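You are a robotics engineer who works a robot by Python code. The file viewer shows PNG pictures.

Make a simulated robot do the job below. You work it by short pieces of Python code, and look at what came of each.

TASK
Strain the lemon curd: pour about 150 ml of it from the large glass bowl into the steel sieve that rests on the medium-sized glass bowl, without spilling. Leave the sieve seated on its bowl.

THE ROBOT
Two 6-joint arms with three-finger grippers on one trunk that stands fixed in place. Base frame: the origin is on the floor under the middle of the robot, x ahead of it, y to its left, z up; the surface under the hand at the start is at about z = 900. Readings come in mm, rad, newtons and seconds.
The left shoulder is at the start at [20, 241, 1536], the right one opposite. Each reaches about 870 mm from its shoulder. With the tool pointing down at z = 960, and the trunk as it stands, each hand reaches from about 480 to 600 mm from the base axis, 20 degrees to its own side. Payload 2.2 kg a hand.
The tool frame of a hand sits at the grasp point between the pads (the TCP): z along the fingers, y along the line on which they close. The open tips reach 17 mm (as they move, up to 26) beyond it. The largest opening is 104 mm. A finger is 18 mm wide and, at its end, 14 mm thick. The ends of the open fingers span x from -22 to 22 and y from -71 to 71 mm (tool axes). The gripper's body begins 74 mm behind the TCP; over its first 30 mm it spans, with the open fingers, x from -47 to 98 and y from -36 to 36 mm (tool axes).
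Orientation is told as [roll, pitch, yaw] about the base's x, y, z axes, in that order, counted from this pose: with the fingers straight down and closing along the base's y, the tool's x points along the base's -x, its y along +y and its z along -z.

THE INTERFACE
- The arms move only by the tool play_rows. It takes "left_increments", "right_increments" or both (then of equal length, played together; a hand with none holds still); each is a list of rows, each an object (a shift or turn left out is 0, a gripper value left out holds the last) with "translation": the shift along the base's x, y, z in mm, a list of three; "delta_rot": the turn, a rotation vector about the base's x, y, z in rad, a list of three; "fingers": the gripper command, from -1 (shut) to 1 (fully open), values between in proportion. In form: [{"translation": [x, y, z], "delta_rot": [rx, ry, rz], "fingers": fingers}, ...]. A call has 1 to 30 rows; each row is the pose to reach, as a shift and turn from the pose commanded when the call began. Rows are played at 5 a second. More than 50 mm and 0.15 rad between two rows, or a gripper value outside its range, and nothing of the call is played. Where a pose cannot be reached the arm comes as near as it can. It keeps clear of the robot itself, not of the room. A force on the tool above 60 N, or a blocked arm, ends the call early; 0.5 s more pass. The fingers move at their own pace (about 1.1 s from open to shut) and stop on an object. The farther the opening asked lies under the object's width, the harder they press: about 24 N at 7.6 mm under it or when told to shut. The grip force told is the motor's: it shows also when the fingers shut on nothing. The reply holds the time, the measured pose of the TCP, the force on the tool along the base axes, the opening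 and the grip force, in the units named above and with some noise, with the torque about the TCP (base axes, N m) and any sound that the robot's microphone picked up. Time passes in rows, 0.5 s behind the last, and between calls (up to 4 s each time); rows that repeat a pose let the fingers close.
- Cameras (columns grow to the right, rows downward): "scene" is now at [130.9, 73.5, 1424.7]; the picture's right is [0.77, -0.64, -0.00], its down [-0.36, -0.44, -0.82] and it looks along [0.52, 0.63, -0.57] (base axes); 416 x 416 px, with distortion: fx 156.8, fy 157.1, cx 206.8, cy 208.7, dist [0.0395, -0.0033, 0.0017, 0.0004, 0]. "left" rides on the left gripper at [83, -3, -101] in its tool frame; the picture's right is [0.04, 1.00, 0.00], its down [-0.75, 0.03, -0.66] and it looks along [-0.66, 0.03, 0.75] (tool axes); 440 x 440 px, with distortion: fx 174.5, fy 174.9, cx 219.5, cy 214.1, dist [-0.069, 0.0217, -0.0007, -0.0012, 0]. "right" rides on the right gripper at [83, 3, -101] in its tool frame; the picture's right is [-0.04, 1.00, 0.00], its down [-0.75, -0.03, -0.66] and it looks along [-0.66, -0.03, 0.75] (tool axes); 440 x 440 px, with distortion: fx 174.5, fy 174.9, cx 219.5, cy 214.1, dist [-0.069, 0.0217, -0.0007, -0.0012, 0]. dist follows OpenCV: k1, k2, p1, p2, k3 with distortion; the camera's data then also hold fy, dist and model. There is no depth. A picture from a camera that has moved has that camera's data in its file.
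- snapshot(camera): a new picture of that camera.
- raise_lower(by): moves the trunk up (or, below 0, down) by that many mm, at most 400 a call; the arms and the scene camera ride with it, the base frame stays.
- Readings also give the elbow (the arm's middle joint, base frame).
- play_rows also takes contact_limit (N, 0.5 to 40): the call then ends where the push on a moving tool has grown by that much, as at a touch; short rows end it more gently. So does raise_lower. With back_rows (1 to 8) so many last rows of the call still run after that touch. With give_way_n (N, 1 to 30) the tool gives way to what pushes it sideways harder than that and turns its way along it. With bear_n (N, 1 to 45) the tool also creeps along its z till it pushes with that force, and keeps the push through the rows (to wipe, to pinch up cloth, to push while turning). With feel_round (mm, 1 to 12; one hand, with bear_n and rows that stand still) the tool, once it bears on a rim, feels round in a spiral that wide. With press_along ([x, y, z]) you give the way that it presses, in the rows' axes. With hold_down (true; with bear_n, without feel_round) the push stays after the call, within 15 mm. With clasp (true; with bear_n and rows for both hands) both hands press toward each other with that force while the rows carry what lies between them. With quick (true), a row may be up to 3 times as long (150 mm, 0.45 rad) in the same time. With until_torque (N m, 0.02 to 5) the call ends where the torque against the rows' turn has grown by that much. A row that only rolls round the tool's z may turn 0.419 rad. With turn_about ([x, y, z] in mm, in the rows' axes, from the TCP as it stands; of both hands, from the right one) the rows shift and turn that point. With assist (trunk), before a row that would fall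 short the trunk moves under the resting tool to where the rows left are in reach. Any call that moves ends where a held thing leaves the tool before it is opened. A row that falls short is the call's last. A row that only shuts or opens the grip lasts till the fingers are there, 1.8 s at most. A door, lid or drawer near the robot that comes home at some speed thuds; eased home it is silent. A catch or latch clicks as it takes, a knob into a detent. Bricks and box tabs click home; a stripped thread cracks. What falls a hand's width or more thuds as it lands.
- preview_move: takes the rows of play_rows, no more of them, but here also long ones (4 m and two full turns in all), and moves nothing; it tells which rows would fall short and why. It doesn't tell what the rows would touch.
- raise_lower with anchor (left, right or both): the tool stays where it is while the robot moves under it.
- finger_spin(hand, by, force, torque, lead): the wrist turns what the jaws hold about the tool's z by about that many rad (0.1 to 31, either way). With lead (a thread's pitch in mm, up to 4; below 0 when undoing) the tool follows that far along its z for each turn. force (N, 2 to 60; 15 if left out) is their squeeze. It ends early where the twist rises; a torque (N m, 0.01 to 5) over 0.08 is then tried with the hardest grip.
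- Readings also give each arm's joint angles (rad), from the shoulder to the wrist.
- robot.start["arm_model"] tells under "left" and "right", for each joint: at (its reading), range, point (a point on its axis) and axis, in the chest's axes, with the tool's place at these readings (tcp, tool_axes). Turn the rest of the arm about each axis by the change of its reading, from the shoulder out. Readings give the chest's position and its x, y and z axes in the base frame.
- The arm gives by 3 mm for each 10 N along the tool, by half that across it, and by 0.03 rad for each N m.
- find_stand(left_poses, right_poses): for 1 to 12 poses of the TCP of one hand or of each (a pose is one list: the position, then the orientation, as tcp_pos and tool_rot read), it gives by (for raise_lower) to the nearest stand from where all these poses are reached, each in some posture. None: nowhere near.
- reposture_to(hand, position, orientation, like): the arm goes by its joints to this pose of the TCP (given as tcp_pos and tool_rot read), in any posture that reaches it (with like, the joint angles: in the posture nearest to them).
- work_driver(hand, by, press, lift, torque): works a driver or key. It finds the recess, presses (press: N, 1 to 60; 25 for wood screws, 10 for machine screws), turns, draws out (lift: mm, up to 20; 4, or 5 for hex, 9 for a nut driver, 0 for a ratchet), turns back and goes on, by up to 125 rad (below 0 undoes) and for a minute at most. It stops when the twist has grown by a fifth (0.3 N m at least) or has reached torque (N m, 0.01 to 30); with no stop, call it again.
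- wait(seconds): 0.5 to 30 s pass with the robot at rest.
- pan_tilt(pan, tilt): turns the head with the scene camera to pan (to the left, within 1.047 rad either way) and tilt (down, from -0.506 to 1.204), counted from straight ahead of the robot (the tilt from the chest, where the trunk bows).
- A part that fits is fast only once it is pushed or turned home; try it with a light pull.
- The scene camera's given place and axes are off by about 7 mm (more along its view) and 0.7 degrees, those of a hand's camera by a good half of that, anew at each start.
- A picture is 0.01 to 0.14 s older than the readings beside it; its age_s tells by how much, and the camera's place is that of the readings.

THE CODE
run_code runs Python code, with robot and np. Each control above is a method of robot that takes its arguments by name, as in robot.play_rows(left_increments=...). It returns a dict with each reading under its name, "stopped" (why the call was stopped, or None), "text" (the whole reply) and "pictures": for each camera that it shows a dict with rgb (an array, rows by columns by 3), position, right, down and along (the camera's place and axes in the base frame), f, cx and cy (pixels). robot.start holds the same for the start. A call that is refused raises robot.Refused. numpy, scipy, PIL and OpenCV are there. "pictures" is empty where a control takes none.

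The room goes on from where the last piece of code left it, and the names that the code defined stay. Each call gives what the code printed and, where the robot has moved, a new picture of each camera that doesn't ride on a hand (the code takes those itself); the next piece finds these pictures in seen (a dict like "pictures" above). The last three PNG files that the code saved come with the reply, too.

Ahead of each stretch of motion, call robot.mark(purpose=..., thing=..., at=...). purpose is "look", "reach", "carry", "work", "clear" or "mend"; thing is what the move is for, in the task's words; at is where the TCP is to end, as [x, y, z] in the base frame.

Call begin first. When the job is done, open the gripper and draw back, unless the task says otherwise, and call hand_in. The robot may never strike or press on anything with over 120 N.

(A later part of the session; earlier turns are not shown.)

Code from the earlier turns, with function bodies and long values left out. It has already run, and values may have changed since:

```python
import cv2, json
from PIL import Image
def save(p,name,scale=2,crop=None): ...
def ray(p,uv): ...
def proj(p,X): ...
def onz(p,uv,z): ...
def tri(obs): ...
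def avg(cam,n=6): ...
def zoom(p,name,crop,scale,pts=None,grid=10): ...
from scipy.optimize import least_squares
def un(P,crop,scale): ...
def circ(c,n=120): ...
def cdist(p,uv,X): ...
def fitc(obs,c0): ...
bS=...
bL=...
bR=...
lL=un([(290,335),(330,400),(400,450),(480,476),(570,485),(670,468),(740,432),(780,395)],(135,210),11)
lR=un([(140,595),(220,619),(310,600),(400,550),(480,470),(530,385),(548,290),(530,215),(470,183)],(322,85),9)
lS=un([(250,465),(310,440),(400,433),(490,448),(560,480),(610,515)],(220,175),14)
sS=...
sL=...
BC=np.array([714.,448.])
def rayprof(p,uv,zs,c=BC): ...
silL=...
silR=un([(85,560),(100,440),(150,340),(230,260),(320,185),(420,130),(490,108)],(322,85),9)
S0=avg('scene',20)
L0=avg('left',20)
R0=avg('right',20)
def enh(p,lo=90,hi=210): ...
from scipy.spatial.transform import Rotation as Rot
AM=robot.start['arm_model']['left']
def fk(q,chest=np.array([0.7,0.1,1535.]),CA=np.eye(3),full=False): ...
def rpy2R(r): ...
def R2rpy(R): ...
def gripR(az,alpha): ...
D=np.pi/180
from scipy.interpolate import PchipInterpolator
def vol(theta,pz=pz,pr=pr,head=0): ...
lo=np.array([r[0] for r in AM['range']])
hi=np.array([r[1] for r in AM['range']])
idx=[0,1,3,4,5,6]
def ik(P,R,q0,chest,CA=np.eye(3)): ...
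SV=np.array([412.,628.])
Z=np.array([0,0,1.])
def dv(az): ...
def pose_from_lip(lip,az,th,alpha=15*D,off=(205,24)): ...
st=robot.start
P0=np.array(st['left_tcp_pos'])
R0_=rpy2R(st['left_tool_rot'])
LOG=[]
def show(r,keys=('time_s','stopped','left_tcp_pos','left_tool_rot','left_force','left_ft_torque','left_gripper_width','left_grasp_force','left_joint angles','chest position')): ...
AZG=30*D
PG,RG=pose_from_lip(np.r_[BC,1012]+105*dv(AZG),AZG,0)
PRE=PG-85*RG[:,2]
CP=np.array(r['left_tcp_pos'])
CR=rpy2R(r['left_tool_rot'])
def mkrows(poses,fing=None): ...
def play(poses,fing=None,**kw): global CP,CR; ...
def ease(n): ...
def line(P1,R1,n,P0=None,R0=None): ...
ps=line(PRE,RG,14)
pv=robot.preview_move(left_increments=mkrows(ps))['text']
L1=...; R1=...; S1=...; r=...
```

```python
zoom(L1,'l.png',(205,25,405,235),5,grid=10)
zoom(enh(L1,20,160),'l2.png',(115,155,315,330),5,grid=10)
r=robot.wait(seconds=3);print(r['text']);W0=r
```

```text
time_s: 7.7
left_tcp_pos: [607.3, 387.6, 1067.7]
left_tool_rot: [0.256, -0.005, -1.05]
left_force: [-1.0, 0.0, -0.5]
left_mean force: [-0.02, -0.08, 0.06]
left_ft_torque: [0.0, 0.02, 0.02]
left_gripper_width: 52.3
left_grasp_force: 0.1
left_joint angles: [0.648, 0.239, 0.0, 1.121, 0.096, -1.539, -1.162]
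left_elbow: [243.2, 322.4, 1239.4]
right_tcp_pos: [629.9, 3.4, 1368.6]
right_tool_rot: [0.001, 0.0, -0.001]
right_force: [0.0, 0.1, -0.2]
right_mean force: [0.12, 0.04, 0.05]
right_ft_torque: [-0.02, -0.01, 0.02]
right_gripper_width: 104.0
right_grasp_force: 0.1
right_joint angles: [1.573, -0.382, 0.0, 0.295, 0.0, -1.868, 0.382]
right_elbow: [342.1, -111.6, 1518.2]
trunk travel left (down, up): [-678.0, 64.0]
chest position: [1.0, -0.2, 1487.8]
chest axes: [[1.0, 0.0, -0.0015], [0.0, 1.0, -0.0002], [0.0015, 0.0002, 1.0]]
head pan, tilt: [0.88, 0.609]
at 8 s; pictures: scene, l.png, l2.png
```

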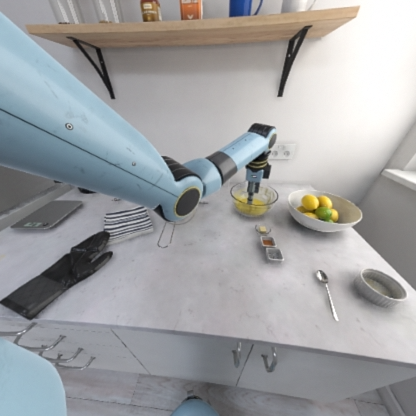

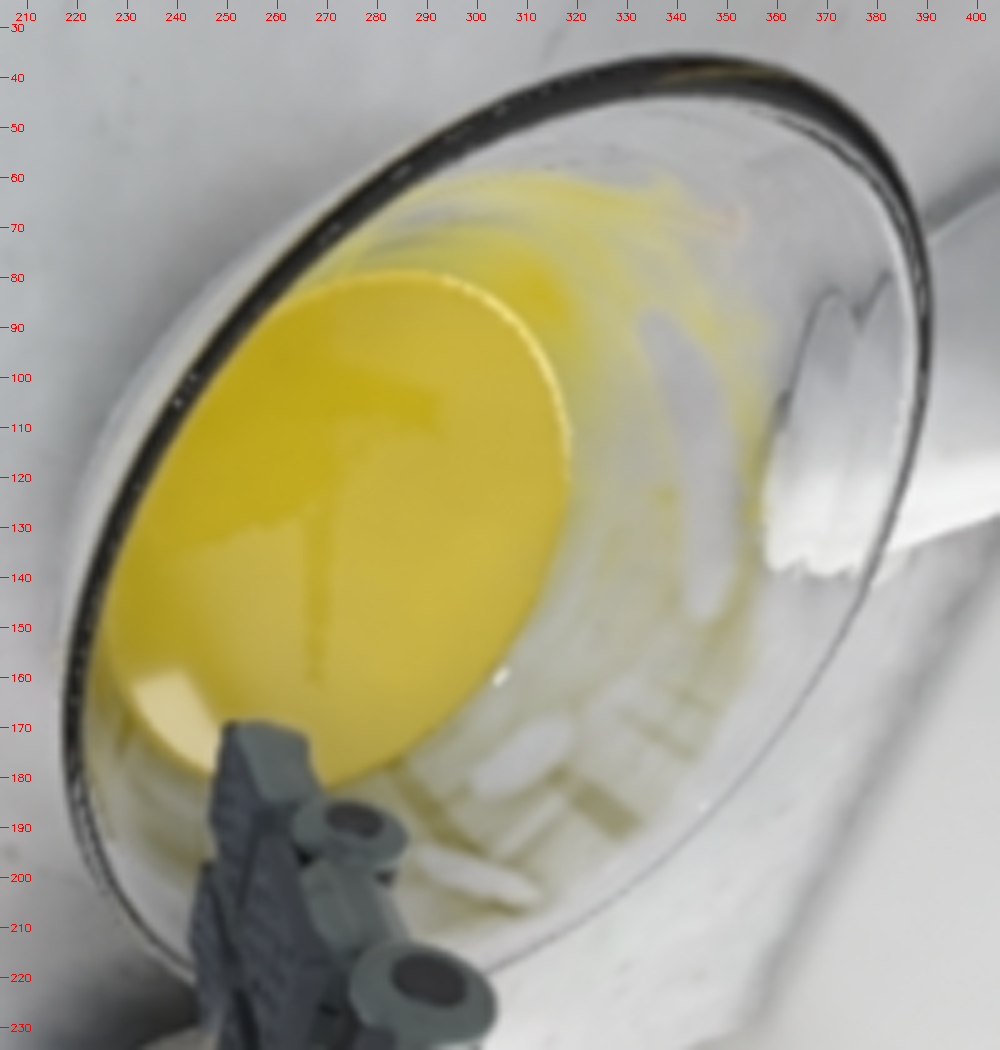

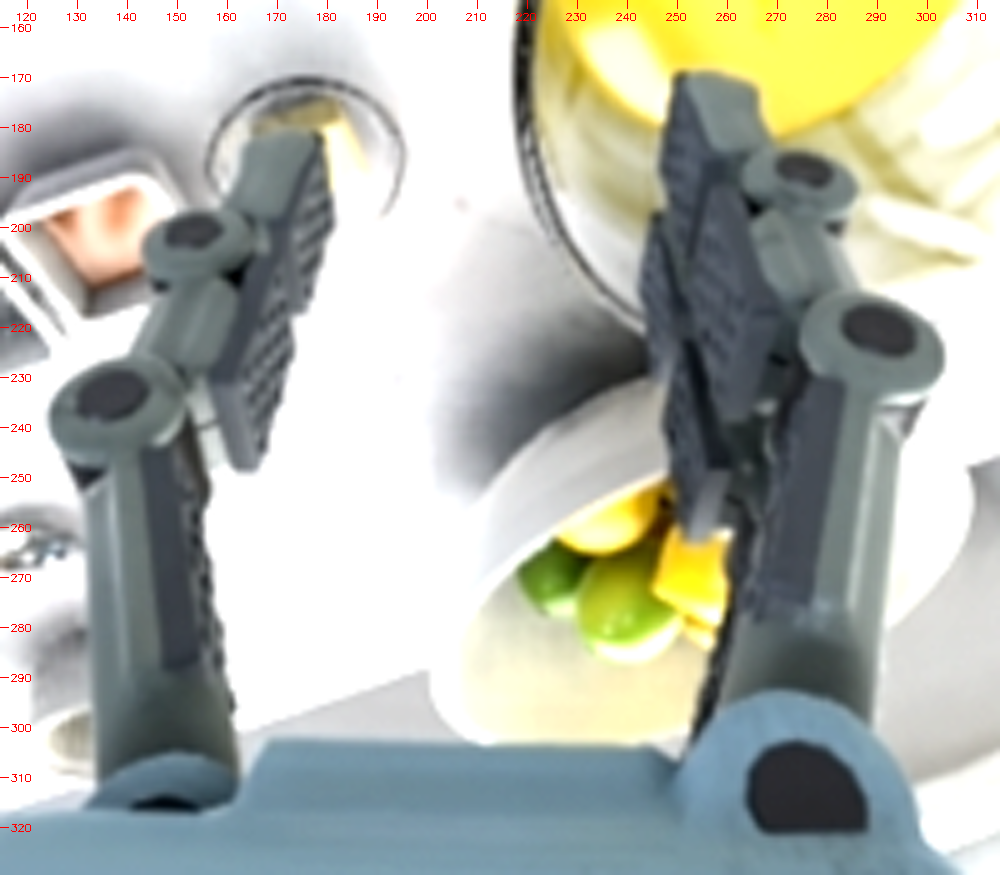

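```python
bL1=un([(73,720),(85,610),(125,490),(190,380),(270,285),(370,192),(480,122),(590,84),(690,75),(780,90),(850,130),(900,205),(922,320),(912,450),(870,585),(800,700),(720,800),(620,888),(500,965),(175,968),(115,895),(82,810)],(205,25),5)
lL1=un([(300,290),(350,274),(410,270),(470,288),(525,335),(560,400),(571,470),(555,555),(515,640),(460,710),(400,758),(335,783),(200,772),(150,735),(113,670)],(205,25),5)
print(fitc([(L0,bL),(L1,bL1)],[714,448,1011,105]))
print(fitc([(L0,bL),(L1,bL1),(R0,bR)],[714,448,1011,105]))
print(fitc([(L0,lL),(L1,lL1)],[714,448,935,75]))
def adj(p,x):
    q=dict(p);B=np.stack([p['right'],p['down'],p['along']],1);B2=B@Rot.from_rotvec(np.array(x[3:6])*D).as_matrix()
    q['position']=p['position']+B@np.array(x[:3]);q['right'],q['down'],q['along']=B2.T;return q
bS1=un([(325,495),(350,450),(400,427),(660,462),(700,520),(670,570),(600,597),(530,600),(430,580),(360,543)],(190,130),8)
bR1=un([(272,810),(300,710),(370,610),(460,535),(550,497),(620,488),(722,640),(660,740),(560,825),(470,872),(375,895),(300,868)],(290,0),5)
def ff(x):
    a=lambda p,k:adj(p,x[10+6*k:16+6*k])
    C=circ(x[:4],360);Lq=circ([x[0],x[1],x[4],x[5]],360);Sv=circ(x[6:10],360)
    res=[cdist(a(L0,0),bL,C),cdist(a(L1,0),bL1,C),cdist(a(R0,1),bR,C),cdist(a(R1,1),bR1,C),cdist(a(S0,2),bS,C),cdist(a(S1,2),bS1,C),
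         cdist(a(L0,0),lL,Lq),cdist(a(L1,0),lL1,Lq),cdist(a(R0,1),lR,Lq),cdist(a(S0,2),lS,Lq),cdist(a(L0,0),sL,Sv),cdist(a(S0,2),sS,Sv)]
    return np.r_[np.concatenate(res)/0.5,x[10:]/np.array([2,2,3,.25,.25,.25]*2+[3.5,3.5,6,.45,.45,.45])]
x0=np.r_[712,448,1011,104,935,75,412,628,999,93,np.zeros(18)]
rr=least_squares(lambda y:ff(y-100),x0+100,diff_step=1e-5);XB=rr.x-100;print(XB.round(2),rr.fun.std(),np.sqrt(np.diag(np.linalg.inv(rr.jac.T@rr.jac))).round(1))
# pads in tool frame
P=np.array(W0['left_tcp_pos']);R=rpy2R(W0['left_tool_rot'])
def tool_onx(uv,x):
    d=R.T@ray(L1,uv)[0];o=R.T@(L1['position']-P);return (o+d*(x-o[0])/d[0]).round(1)
for uv,x in (((318,135),9),((238,385),9),((262,465),-9),((680,78),22),((718,178),22),((755,322),22),((722,415),4),((692,535),-22)):
    print(uv,tool_onx(un([uv],(115,155),5),x))
```

```text
(array([ 707.3,  448.3, 1010.7,  101.8]), array([ 0.1,  0. , -0. , -0.4, -0.8, -0.4, -0.4, -0.1,  0.3,  0.5,  1.7,  2.2,  2.3,  2. ,  1.9,  1.7,  0.5, -0.8,  0.2,  1. ,  0.8,  0.4,  0.9,  1.1,  0.4, -0.6, -0.7, -0.4, -0.7, -0.9,  0.1,  1. ,
        0.1, -0.1, -0.7, -0.1, -0.3, -1.5, -1.3]))
(array([ 711. ,  448.4, 1007.9,  104. ]), array([-0.1, -0.2, -0.3, -0.7, -1.2, -0.9, -1. , -0.7, -0.5, -0.2,  1.2,  1.9,  2.2,  1.9,  1.9,  1.7,  0.5, -0.5,  0.6,  1.4,  1.2,  0.8,  1.3,  1.5,  0.6, -0.5, -0.8, -0.7, -1.1, -1.3, -0.4,  0.6,
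       -0.3, -0.4, -1. , -0.4, -0.3, -1.4, -1. ,  0.1, -0.3, -0.6, -0.7, -1.2, -1.2, -1.5, -1.1, -0.2,  0.7,  1.5,  1.7,  1.8,  1.4,  1.3,  1.3,  0.9,  0.5]))
(array([699.1, 448.7, 947.6,  69.2]), array([ 0.1,  0.5,  0.8,  0.7,  0.7,  0.8,  1.2,  2.1,  0.8,  0.5,  0. , -0.7, -1.2, -0.5,  0.2, -0.1, -0.2,  0.1,  0.4, -0.3, -0.9, -0.4,  0.2]))
[ 718.16  452.41 1001.46  106.25  922.56   76.55  408.44  630.77  999.31   92.36    3.92    0.84    2.05    0.69    0.09   -0.4    -0.44    1.49    0.87    0.11   -0.28    0.01   -0.75   -1.16
   12.52   -0.24   -0.55    0.54] 0.7890199714731821 [1.7 1.3 2.3 0.5 2.6 0.4 1.9 1.4 3.3 0.8 1.2 1.4 1.9 0.1 0.1 0.2 1.7 1.7 2.3 0.2 0.2 0.2 3.  2.7 2.5 0.2 0.2 0.3]
(318, 135) [  9.  -32.5  21.8]
(238, 385) [  9.  -31.8 -33.5]
(262, 465) [ -9.  -32.5 -30.9]
(680, 78) [22.  24.4 20.5]
(718, 178) [22.  25.5 -7.2]
(755, 322) [ 22.   24.7 -34.6]
(722, 415) [  4.   25.2 -31.7]
(692, 535) [-22.   26.  -31.2]
at 8 s; pictures: none, as the robot has not moved
```

```python
def ortho(p,z,x0=300,x1=760,y0=150,y1=650,s=1):
    xs,ys=np.meshgrid(np.arange(x0,x1,s),np.arange(y1,y0,-s));X=np.stack([xs.ravel(),ys.ravel(),np.full(xs.size,z)],1)
    uv=proj(p,X).reshape(*xs.shape,2).astype(np.float32)
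    return cv2.remap(p['rgb'],uv[...,0],uv[...,1],cv2.INTER_CUBIC)
def hp(im):
    g=im.astype(np.float32).mean(2);return cv2.GaussianBlur(g,(0,0),1.5)-cv2.GaussianBlur(g,(0,0),10)
ims=[ortho(p,900) for p in (L0,L1,R1,S0)]
v=[np.clip(128+hp(i)*14,0,255).astype(np.uint8) for i in ims]
Image.fromarray(np.vstack([np.hstack(v[:2]),np.hstack(v[2:])])).save('o.png')
```

```text
at 8 s; pictures: o.png
```

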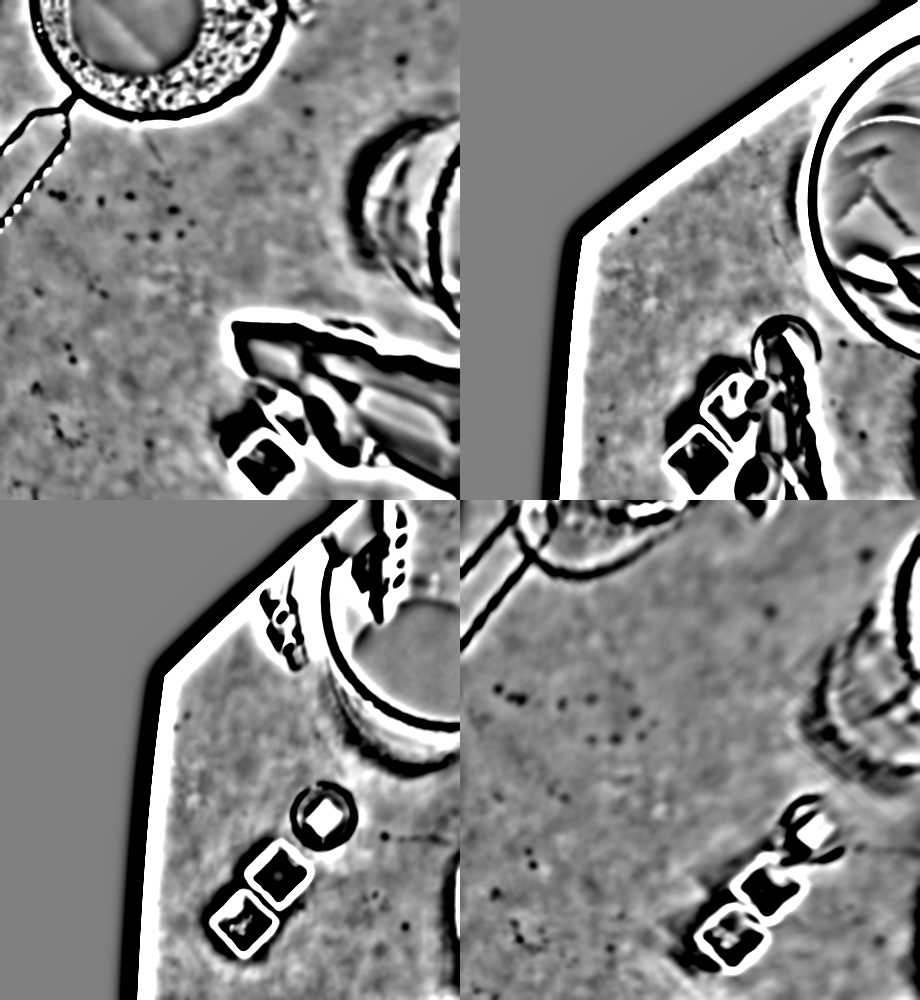

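```python
def o2uv(p,xy): return proj(p,[[300+xy[0],650-xy[1],900]])[0]
F={'L0':dict(a=(180,234),b=(192,222),c=(174,210),d=(68,347),e=(72,359),f=(308,112),g=(402,60),h=(131,197),i=(155,237)),
'L1':dict(a=(173,231),b=(186,219),j=(382,343),k=(402,435)),
'R1':dict(a=(176,227),b=(186,215),j=(385,336),k=(405,427)),
'S0':dict(a=(181,236),c=(175,213),d=(69,351),e=(73,364),f=(310,111),g=(406,54),h=(132,199),i=(155,239),j=(400,349))}
PIC=dict(L0=(L0,0),L1=(L1,0),R0=(R0,1),R1=(R1,1),S0=(S0,2),S1=(S1,2))
names='abcdefghijk'
FU={k:{n:o2uv(PIC[k][0],xy) for n,xy in v.items()} for k,v in F.items()}
p0=[]
for n in names:
    xy=[v[n] for v in F.values() if n in v][0];p0+=[300+xy[0],650-xy[1]]
def ff2(x):
    A={k:adj(p,x[10+6*i:16+6*i]) for k,(p,i) in PIC.items()}
    C=circ(x[:4],240);Lq=circ([x[0],x[1],x[4],x[5]],240);Sv=circ(x[6:10],240)
    res=[cdist(A['L0'],bL,C),cdist(A['L1'],bL1,C)/2,cdist(A['R0'],bR,C),cdist(A['R1'],bR1,C),cdist(A['S0'],bS,C),cdist(A['S1'],bS1,C),
         cdist(A['L0'],lL,Lq),cdist(A['L1'],lL1,Lq),cdist(A['R0'],lR,Lq),cdist(A['S0'],lS,Lq),cdist(A['L0'],sL,Sv),cdist(A['S0'],sS,Sv)]
    pts=x[29:].reshape(-1,2)
    for k,v in FU.items():
        for n,uv in v.items(): res.append(proj(A[k],[[*pts[names.index(n)],x[28]]])[0]-uv)
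    return np.r_[np.concatenate(res)/0.4,x[10:28]/np.array([2,2,3,.25,.25,.25]*2+[3.5,3.5,6,.45,.45,.45]),(x[28]-900)/3]
rr=least_squares(lambda y:ff2(y-100),np.r_[x0,900,p0]+100,diff_step=1e-5);XB=rr.x-100;print(XB[:29].round(2),rr.fun.std(),np.sqrt(np.diag(np.linalg.inv(rr.jac.T@rr.jac)))[:29].round(1));print(rr.fun.round(1))
```

```text
[ 717.86  452.81 1001.55  106.25  923.02   76.41  408.55  631.25  998.69   92.6     3.41    0.29    1.89    0.63    0.21   -0.32    0.03    1.94   -0.2     0.21   -0.36    0.06    0.84   -1.26
   14.18   -0.25   -0.66    0.47  899.53] 0.8148585490374404 [1.4 1.2 1.8 0.4 2.  0.3 1.4 1.  2.2 0.5 1.1 1.1 1.6 0.1 0.1 0.2 1.5 1.6 2.  0.1 0.2 0.1 2.3 2.5 1.9 0.2 0.2 0.2 1.8]
[-1.   0.4  1.3  0.8 -0.2  0.6  0.3  0.4  0.1 -1.1  0.   0.7  1.   0.4  0.5  0.4 -1.4 -0.3  0.5  1.1  0.6 -0.2  0.2  0.4 -0.4 -1.4 -1.1 -0.2 -0.1 -0.2  0.9  1.8  0.5  0.2 -0.6  0.1  0.8 -0.7 -0.6
  0.1  0.   0.   0.3 -0.4 -0.3 -0.9 -0.9 -0.8  0.   1.1  1.2  1.1  0.2 -0.2 -0.1 -0.5 -0.1  0.8 -1.5  0.3  2.8  1.9 -0.2  0.9  1.4 -1.  -2.2 -0.6 -0.3 -0.8 -0.1  0.4  1.8 -1.3 -1.  -0.2  0.8  1.2
  0.5  0.2  0.4  0.3 -0.3  0.2  0.2  0.7  2.  -0.3 -1.2  0.1  0.3 -0.1 -0.7  0.2  1.   1.2  0.5 -0.1 -0.7 -0.7  0.7  1.5  0.9  0.3 -1.  -1.8 -0.1  1.5  0.6  0.   0.4  0.9 -0.9 -2.4 -1.2  0.1  1.3
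  0.4 -0.3 -0.1 -0.2 -0.2 -0.5  1.3 -0.8 -0.4 -0.2 -0.   0.3  0.2  1.1 -0.9 -0.1  0.4  0.8 -0.4  1.1  0.2 -0.1 -0.8 -0.9  0.4  1.3  1.1  0.3 -0.4 -0.2  0.2 -0.5 -0.6 -0.6 -0.2 -0.5 -0.1 -0.3 -1.3
  0.6  0.3 -1.2 -0.5 -0.  -0.1 -0.2 -0.3 -0.1  0.  -0.2 -0.2  0.2 -0.1 -0.1 -0.1  0.1 -0.2  0.5 -0.2  0.1 -0.1  0.2 -0.5  1.4  0.5 -1.  -0.8  0.3  0.8  0.   0.4  0.7 -2.3 -1.2  1.7  0.1 -0.3  0.4
 -0.1  0.5 -0.2  0.  -0.6  0.3  0.2  0.  -0.2  0.4 -0.1  0.8  0.7  0.3  0.   0.7 -0.4 -1.2  0.   1.7  0.1  0.6  2.5  0.8 -1.3  0.   1.  -0.1  0.8 -1.5  0.2  0.2 -0.4  2.4 -0.6 -1.5  1.  -0.2]
at 8 s; pictures: none, as the robot has not moved
```

```python
cam=lambda p,i:adj(p,XB[10+6*i:16+6*i])
BC=XB[:2].copy();SV=XB[6:8].copy()
zs=np.arange(900,1005,6)
silL1=un([(62,600),(85,480),(135,365),(200,290),(290,220)],(205,25),5)
silS=un([(160,450),(185,520),(215,590),(270,655),(350,688),(450,700),(540,690),(620,645),(690,575),(745,510)],(220,175),14)
print(np.c_[zs,rayprof(cam(L0,0),silL,zs,BC).round(),zs,rayprof(cam(R0,1),silR,zs,BC).round(),zs,rayprof(cam(L1,0),silL1,zs,BC).round()].astype(int))
print(np.c_[zs,rayprof(cam(S0,2),silS,zs,BC).round()].astype(int))
L1c=cam(L1,0)
def tool_onx(uv,x):
    d=R.T@ray(L1c,uv)[0];o=R.T@(L1c['position']-P);return (o+d*(x-o[0])/d[0]).round(1)
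for uv,x in (((318,135),9),((238,385),9),((262,465),-9),((680,78),22),((718,178),22),((755,322),22),((722,415),4),((692,535),-22)):
    print(uv,tool_onx(un([uv],(115,155),5),x))
zoom(L1,'l.png',(205,25,405,235),5,[proj(L1c,circ([*BC,1002,108.5],200)),proj(L1c,circ([*BC,1002,103.5],200)),proj(L1c,circ([*BC,923,76.4]))])
```

```text
[[ 900  127  105   89   72   61   62   63   65   69   88  900   81   66   62   61   72   87   97  900   83   80   82   84   88]
 [ 906  122  102   88   73   65   67   69   69   71   86  906   82   69   66   65   74   87   96  906   85   82   84   85   89]
 [ 912  118  100   87   75   69   73   75   74   73   85  912   83   72   70   68   76   87   96  912   86   84   86   87   90]
 [ 918  115   98   86   77   74   78   80   79   76   84  918   85   76   74   72   79   88   95  918   87   86   88   89   91]
 [ 924  112   96   86   80   79   84   86   84   79   84  924   86   79   78   75   81   89   95  924   89   88   90   90   92]
 [ 930  109   95   87   83   83   90   92   89   82   84  930   88   83   82   79   84   91   96  930   90   90   92   92   93]
 [ 936  107   94   88   86   88   95   97   94   86   85  936   90   86   86   83   86   92   96  936   92   92   94   94   94]
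 [ 942  105   94   90   90   94  101  103  100   90   86  942   92   90   90   86   89   94   97  942   94   94   96   95   95]
 [ 948  104   95   92   94   99  107  109  105   94   88  948   94   94   94   90   92   95   98  948   95   96   98   97   97]
 [ 954  103   96   95   98  104  112  115  111   99   90  954   97   97   98   94   95   97   99  954   97   98  100   99   98]
 [ 960  103   97   98  103  110  118  120  116  104   93  960   99  101  102   98   99  100  100  960   99  100  102  101  100]
 [ 966  104   99  102  108  115  124  126  122  109   97  966  102  105  106  102  102  102  102  966  100  102  104  103  101]
 [ 972  105  102  106  113  121  130  132  127  114  100  972  105  109  110  106  105  104  103  972  102  105  106  105  103]
 [ 978  106  105  110  118  126  135  137  133  119  104  978  108  113  114  110  109  107  105  978  104  107  108  107  104]
 [ 984  108  108  114  123  132  141  143  138  124  109  984  111  116  118  113  112  110  107  984  106  109  110  109  106]
 [ 990  111  112  119  128  138  147  149  144  129  113  990  114  120  122  117  116  112  109  990  108  111  112  111  108]
 [ 996  114  116  123  133  143  153  155  150  135  118  996  117  124  126  121  119  115  112  996  110  113  114  113  109]
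 [1002  117  120  128  139  149  158  160  155  141  123 1002  120  128  130  125  123  118  114 1002  112  115  116  115  111]]
[[ 900  127   91   71   66   61   59   65   77  110  153]
 [ 906  122   88   73   71   68   66   69   77  106  147]
 [ 912  116   86   75   77   75   73   74   78  102  140]
 [ 918  112   85   78   83   82   80   80   80   99  135]
 [ 924  107   84   82   89   89   87   85   82   96  129]
 [ 930  104   85   86   96   97   94   91   85   94  124]
 [ 936  101   86   91  102  104  101   97   89   93  119]
 [ 942   98   88   96  109  111  108  104   93   93  115]
 [ 948   97   90  101  116  118  116  110   98   94  111]
 [ 954   96   94  107  122  125  123  117  103   95  109]
 [ 960   96   98  113  129  133  130  124  109   97  106]
 [ 966   97  102  119  136  140  137  130  114  100  105]
 [ 972   99  107  126  143  147  144  137  120  103  105]
 [ 978  101  112  132  150  154  152  144  127  107  105]
 [ 984  104  118  139  157  162  159  151  133  112  106]
 [ 990  108  124  145  164  169  166  158  140  117  108]
 [ 996  112  130  152  171  176  173  165  146  122  110]
 [1002  117  136  159  179  183  181  173  153  128  113]]
(318, 135) [  9.  -28.7  23.6]
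(238, 385) [  9.  -27.6 -32.2]
(262, 465) [ -9.  -28.3 -29.2]
(680, 78) [22.  28.2 22.9]
(718, 178) [22.  29.2 -5.4]
(755, 322) [ 22.   28.3 -33.1]
(722, 415) [  4.   29.  -29.8]
(692, 535) [-22.   30.  -29.1]
at 8 s; pictures: l.png
```

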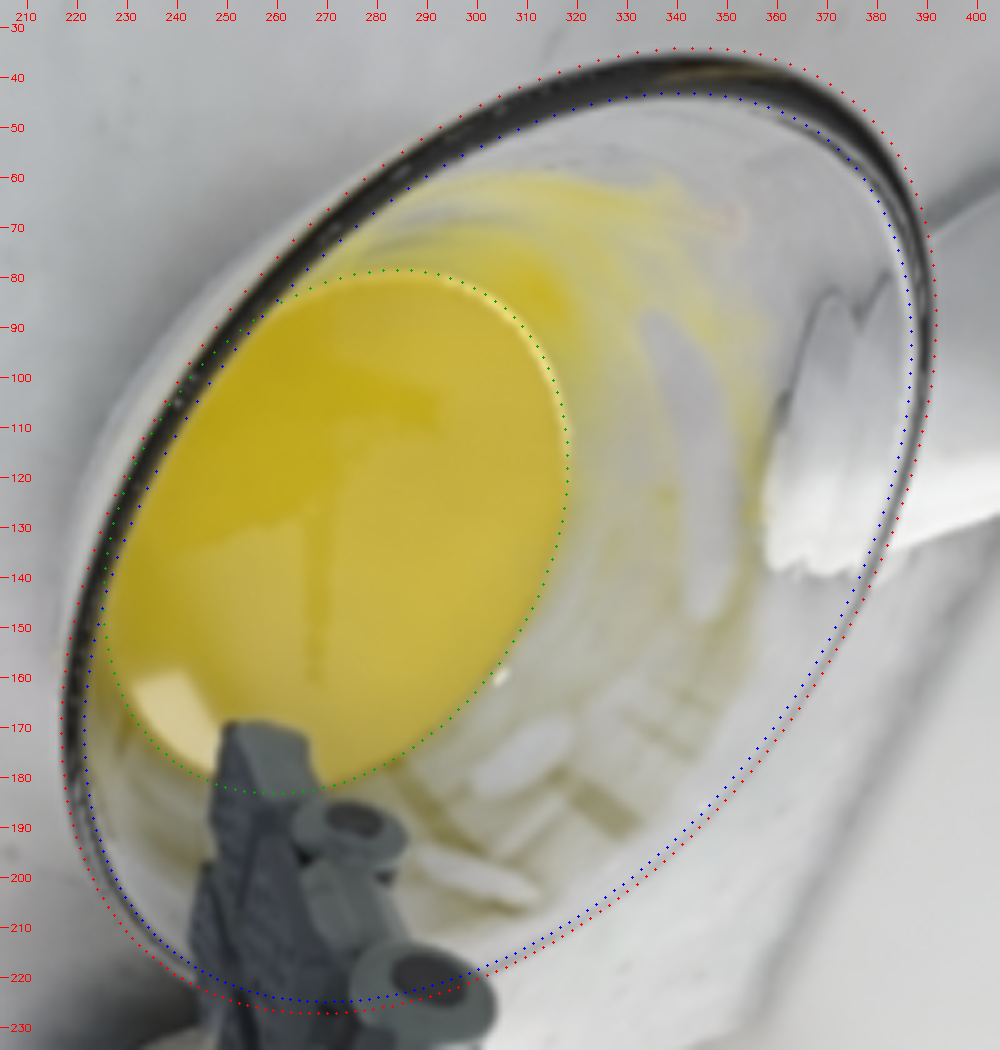

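```python
ALPHA=18*D
RG=gripR(AZG,ALPHA);PG=np.r_[BC,974]-97.5*dv(AZG)
print(PG,ik(PG,RG,W0['left_joint angles'],np.array(W0['chest position'])))
robot.mark(purpose='reach',thing='large glass bowl',at=[float(x) for x in PG])
r=play(line(PG,RG,9),fing=-0.35*ease(9));show(r)
L2=avg('left',4);L2c=cam(L2,0)
zoom(L2,'l.png',(120,0,440,330),3,[proj(L2c,circ([*BC,1002,106],200)),proj(L2c,circ([*BC,923,76.4]))],grid=20)
if not r['stopped'] and np.linalg.norm(r['left_force'])<2.5:
    r=play([(PG,RG)]*4,fing=[-0.6,-0.75,-0.9,-1]);show(r)
    L3=avg('left',6);L3c=cam(L3,0)
    zoom(L3,'l3.png',(120,0,440,330),3,[proj(L3c,circ([*BC,1002,106],200)),proj(L3c,circ([*BC,923,76.4]))],grid=20)
```

```text
[633.42665519 404.06092205 974.        ] (array([ 0.78389835,  0.20997773,  0.        ,  0.56051326,  0.03302186, -1.06432108, -1.1863966 ]), np.float64(3.8031230820769123e-13))
time_s 10.0
stopped None
left_tcp_pos [631.6, 404.0, 975.6]
left_tool_rot [0.312, -0.001, -1.047]
left_force [-0.5, -0.8, 0.1]
left_ft_torque [-0.01, -0.02, 0.0]
left_gripper_width 34.6
left_grasp_force 0.0
left_joint angles [0.773, 0.209, 0.0, 0.59, 0.035, -1.082, -1.185]
chest position [1.0, -0.2, 1487.8]
time_s 11.5
stopped None
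left_tcp_pos [631.3, 403.8, 973.0]
left_tool_rot [0.306, 0.001, -1.048]
left_force [-2.1, -1.6, 0.2]
left_ft_torque [0.0, -0.02, 0.0]
left_gripper_width 9.1
left_grasp_force 23.4
left_joint angles [0.778, 0.209, 0.0, 0.579, 0.037, -1.084, -1.187]
chest position [0.9, -0.3, 1487.8]
at 12 s; pictures: scene, l.png, l3.png
```

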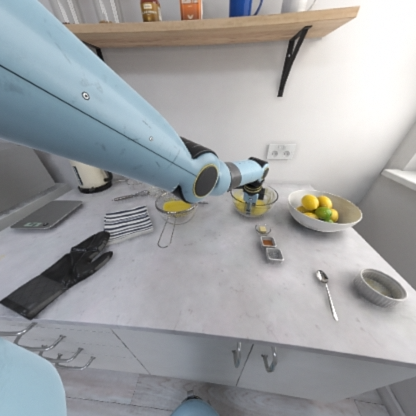

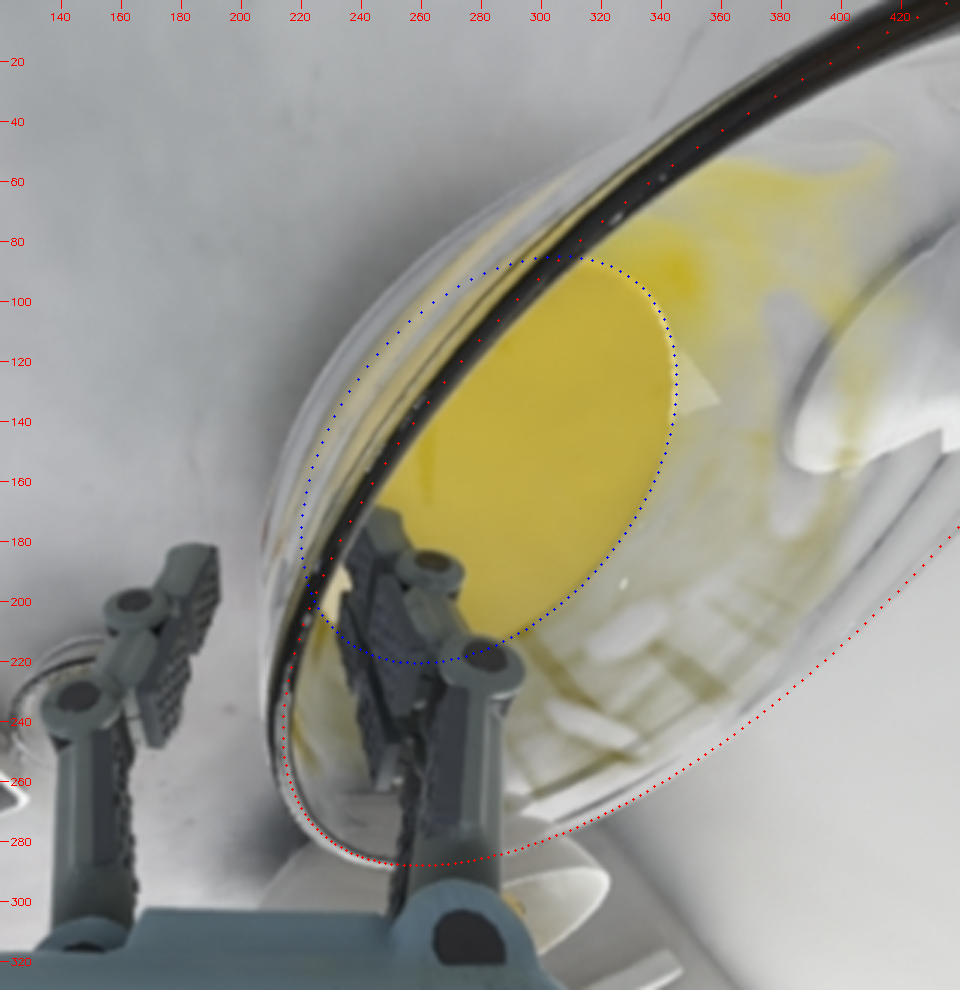

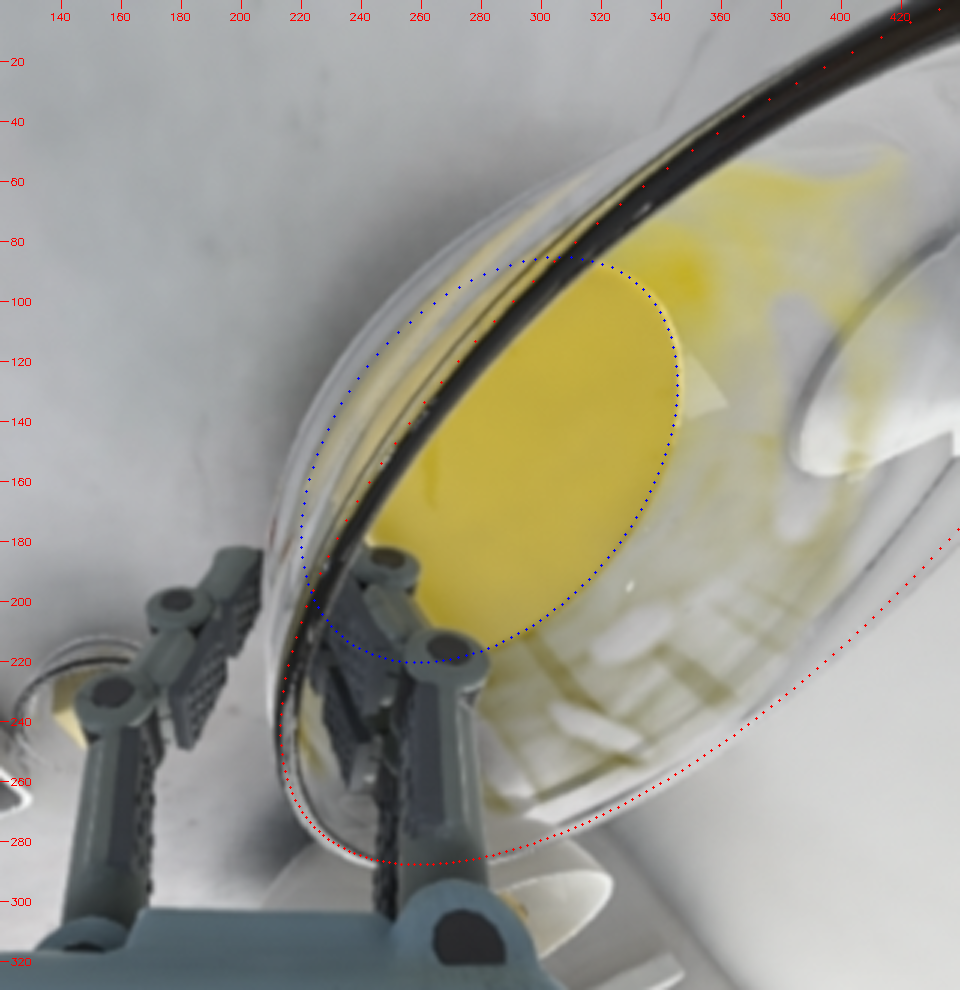

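```python
r=robot.snapshot(camera='left');print(r['text'])
L3=avg('left',10);L3c=cam(L3,0);R3=avg('right',10)
zoom(enh(L3,10,190),'l3.png',(150,165,300,315),6.5)
zoom(R3,'r.png',(340,60,440,160),9)
```

```text
taken
at 12 s; pictures: l3.png, r.png
```

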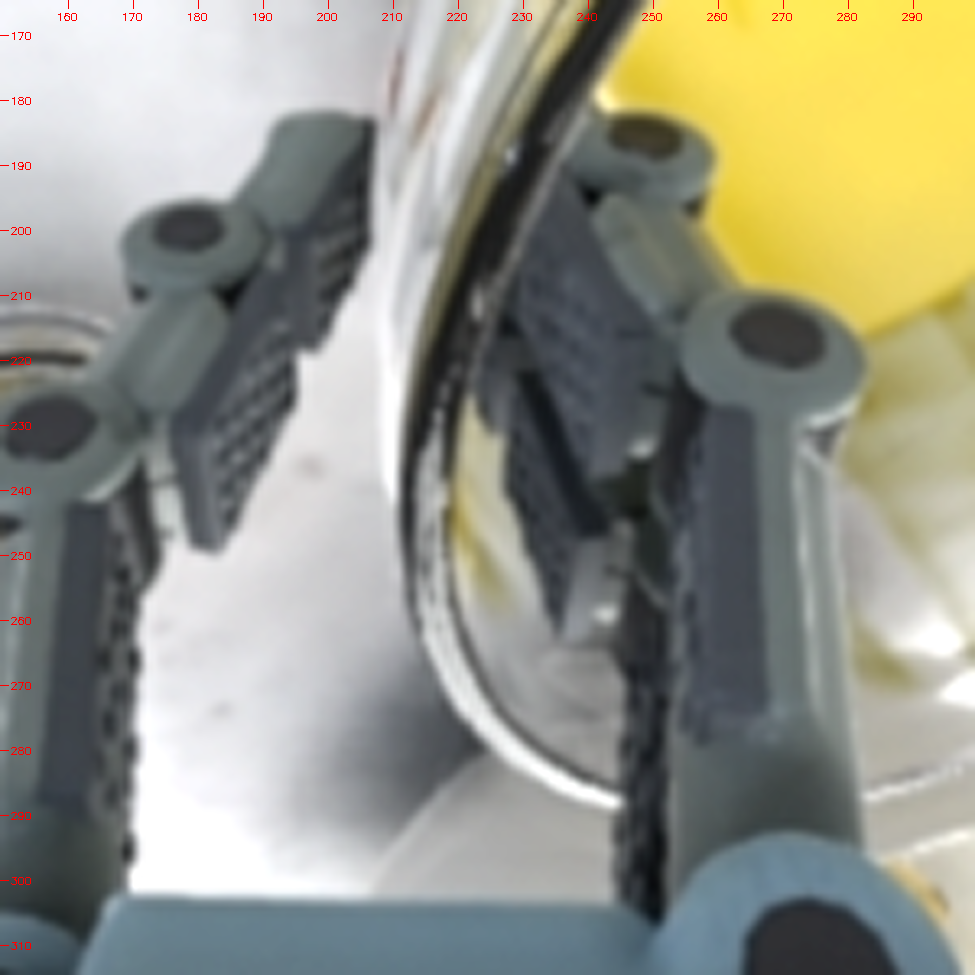

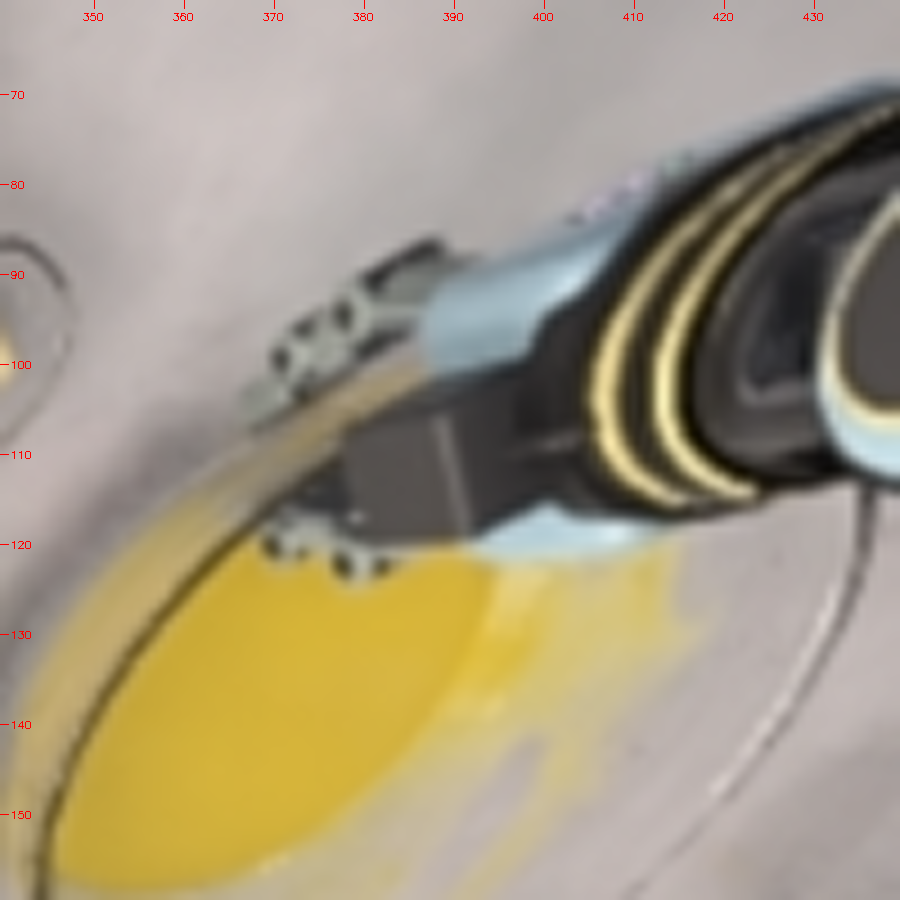

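```python
rG=LOG[-1];P=np.array(rG['left_tcp_pos']);R=rpy2R(rG['left_tool_rot'])
def t_onx(p,uv,x):
    d=R.T@ray(p,uv)[0];o=R.T@(p['position']-P);return (o+d*(x-o[0])/d[0]).round(1)
for uv,x in (((375,122),9),((190,430),9),((222,550),-9),((560,635),-22),((600,500),4)):
    print(uv,t_onx(L3c,un([uv],(150,165),6.5),x))
print('rim',R.T@(np.r_[BC,1002]-104*dv(AZG)-P))
TIP=PG+24*RG[:,2];axG=np.cross(Z,dv(AZG))
def sm(t): t=np.clip(t,0,1);return t*t*(3-2*t)
ps=[]
for i in range(1,15):
    a=-14*D*sm(i/10);Rt=Rot.from_rotvec(axG*a).as_matrix()
    ps.append((TIP+Rt@(PG-TIP)+Z*26*sm((i-4)/10),Rt@RG))
print(robot.preview_move(left_increments=mkrows(ps))['text'])
robot.mark(purpose='carry',thing='large glass bowl',at=[float(x) for x in ps[-1][0]])
r=play(ps);show(r);r4=r
L4=avg('left',8);L4c=cam(L4,0);R4=avg('right',8);S4=avg('scene',8)
zoom(L4,'l.png',(120,0,440,330),3,grid=20);zoom(R4,'r.png',(320,70,440,200),7);zoom(S4,'s.png',(220,160,300,230),12)
```

```text
(375, 122) [ 9. -4. 21.]
(190, 430) [  9.  -17.2 -32. ]
(222, 550) [ -9.  -16.1 -30.9]
(560, 635) [-22.   18.7 -30.7]
(600, 500) [  4.   19.2 -34.1]
rim [ -0.81199512   4.41958249 -29.01741059]
every row is in reach
time_s 15.2
stopped None
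left_tcp_pos [629.1, 403.1, 995.6]
left_tool_rot [0.554, 0.001, -1.045]
left_force [0.1, -0.5, -11.8]
left_ft_torque [-0.6, 1.03, -0.01]
left_gripper_width 9.6
left_grasp_force 23.9
left_joint angles [0.529, 0.195, 0.0, 1.025, -0.082, -1.061, -1.08]
chest position [2.0, 1.4, 1487.6]
at 15 s; pictures: scene, l.png, r.png, s.png
```

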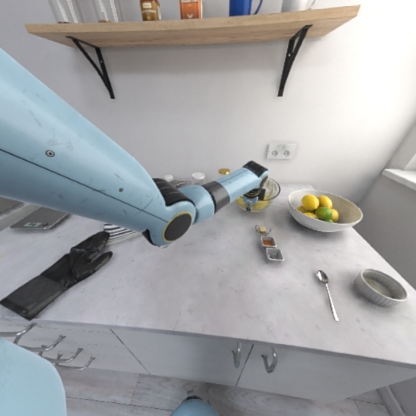

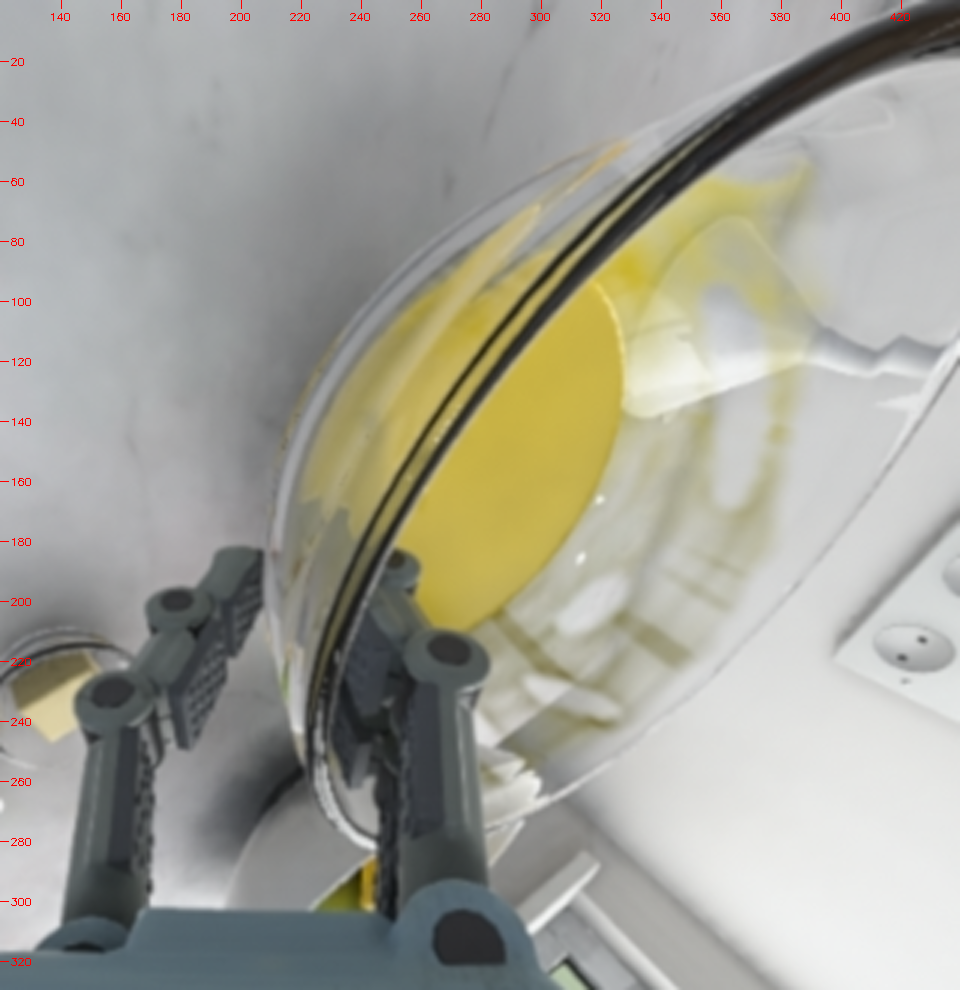

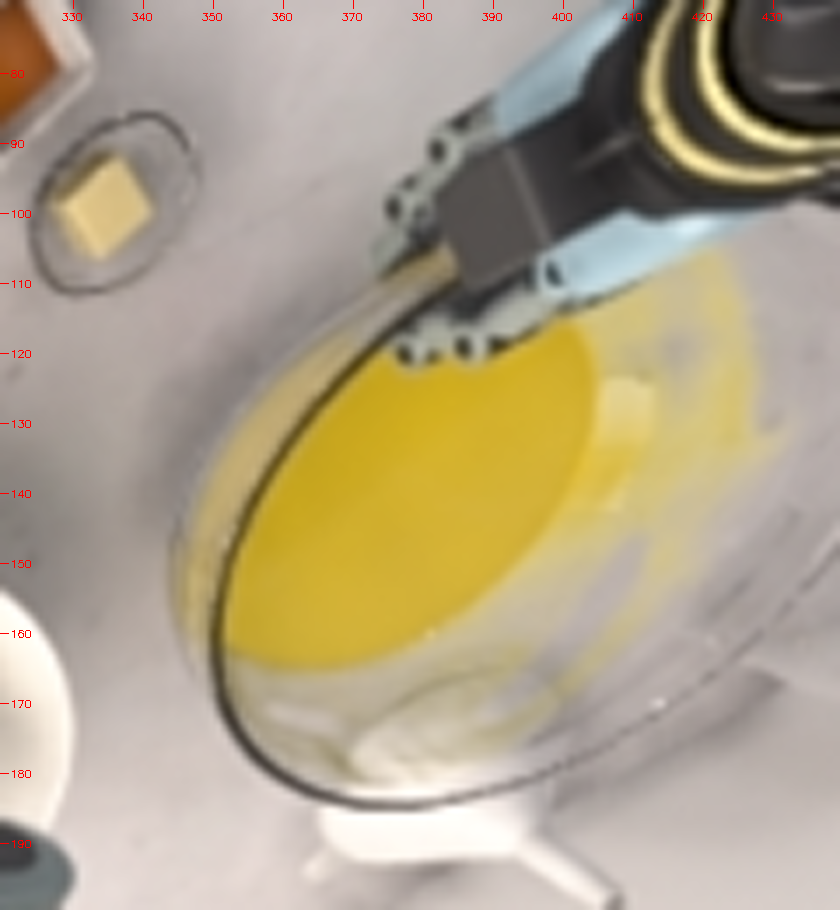

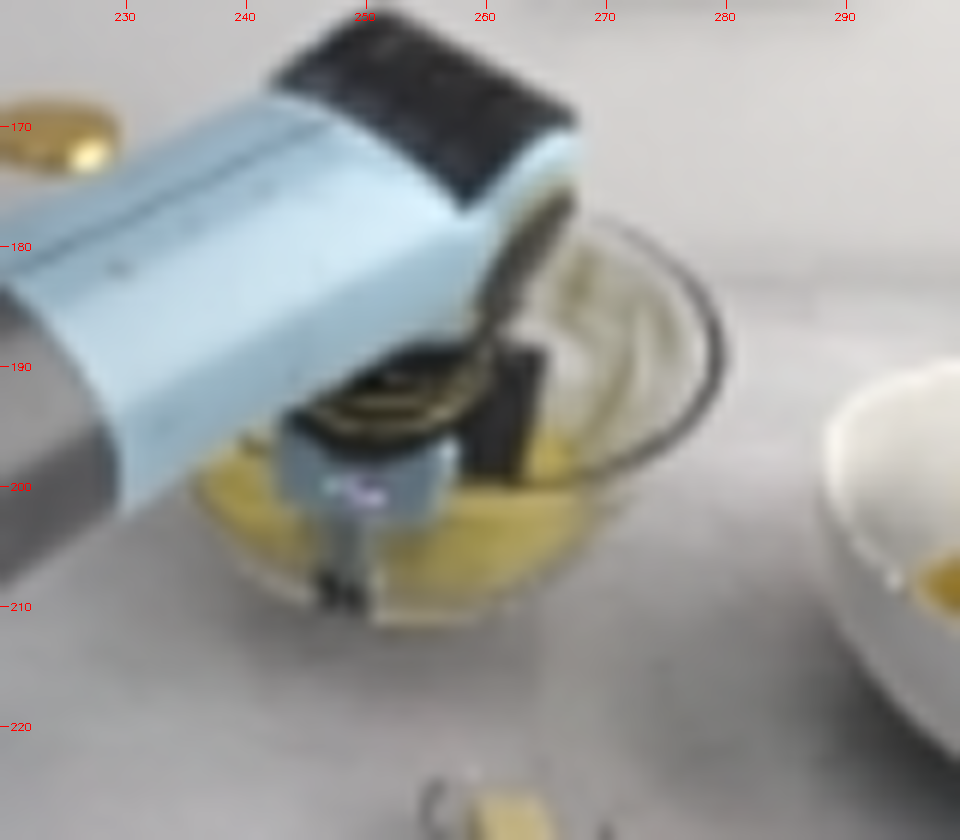

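```python
r=robot.wait(seconds=12);show(r);print(r['left_mean force']);W1=r
L5=avg('left',8);L5c=cam(L5,0);R5=avg('right',8)
dd=np.clip(128+3*(L5['rgb'].astype(int)-L4['rgb']),0,255).astype(np.uint8);Image.fromarray(cv2.resize(dd,None,fx=2,fy=2)).save('d.png')
bL4=un([(950,25),(850,57),(750,115),(650,190),(550,295),(450,420),(375,545),(335,650),(318,750),(335,820),(560,795),(680,710),(790,595),(880,470),(940,365)],(120,0),3)
bR4=un([(430,300),(350,370),(270,465),(228,560),(217,660),(245,750),(310,792),(390,805),(500,785),(620,730),(720,655),(820,560)],(320,70),7)
bS4=un([(620,222),(690,280),(718,350),(690,425),(630,462),(550,485)],(220,160),12)
def ring(c,n,r,N=240):
    n=n/np.linalg.norm(n);a=np.cross(n,[0.3,1,0.1]);a/=np.linalg.norm(a);b=np.cross(n,a);t=np.linspace(0,2*np.pi,N,endpoint=False)
    return c+r*(np.outer(np.cos(t),a)+np.outer(np.sin(t),b))
def f(x):
    C=ring(x[:3],np.array([x[3]/100-1,x[4]/100-1,1]),106.25)
    return np.r_[cdist(L4c,bL4,C)/2,cdist(cam(R4,1),bR4,C),cdist(cam(S4,2),bS4,C)]
s=least_squares(f,[718,453,1025,100,100],diff_step=1e-5);print(s.x.round(2),s.fun.round(1))
P=np.array(r4['left_tcp_pos']);R=rpy2R(r4['left_tool_rot'])
nb=np.array([s.x[3]/100-1,s.x[4]/100-1,1]);nb/=np.linalg.norm(nb)
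cT=R.T@(s.x[:3]-P);nT=R.T@nb;print(cT,nT,np.arctan2(nT[1],-nT[2])/D)
lL4=un([(595,280),(620,330),(624,400),(605,470),(565,540),(510,600),(465,632)],(120,0),3)
lR4=un([(228,645),(280,667),(350,665),(430,635),(500,580),(560,505),(595,420),(590,350)],(320,70),7)
print(fitc([(L4c,lL4),(cam(R4,1),lR4)],[718,453,945,76]))
zoom(L5,'l.png',(120,0,440,330),3,[proj(L4c,ring(s.x[:3],nb,106.25))],grid=20)
```

```text
time_s 27.2
stopped None
left_tcp_pos [628.6, 403.5, 995.8]
left_tool_rot [0.552, 0.001, -1.045]
left_force [0.0, -0.3, -11.6]
left_ft_torque [-0.62, 1.04, -0.03]
left_gripper_width 9.6
left_grasp_force 23.7
left_joint angles [0.529, 0.195, 0.0, 1.028, -0.082, -1.063, -1.08]
chest position [2.0, 1.5, 1487.6]
[0.06, -0.06, -11.57]
[ 713.74  450.48 1036.09   91.07   95.57] [ 0.7  0.6  0.4  0.5 -0.4 -0.3 -0.3 -0.8 -1.  -0.6 -0.   1.   1.1  0.7  0.   0.5  0.5  1.2  1.   0.7  1.3  0.3 -0.1 -0.6 -0.9 -1.5 -1.2  0.7  0.3  0.   0.6  0.6  0.6]
[ -1.46272488 103.78492768  16.58734139] [ 0.00746378  0.43927745 -0.89832044] 26.05856932772273
(array([729.4, 460.2, 962.7,  72.8]), array([ 1.2, -0.4,  0.8,  1.3,  0.7, -0.1, -0.2,  0.7, -0.8, -1.1, -1. , -1.4, -1.9, -1.7, -0. ]))
at 27 s; pictures: scene, d.png, l.png
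```

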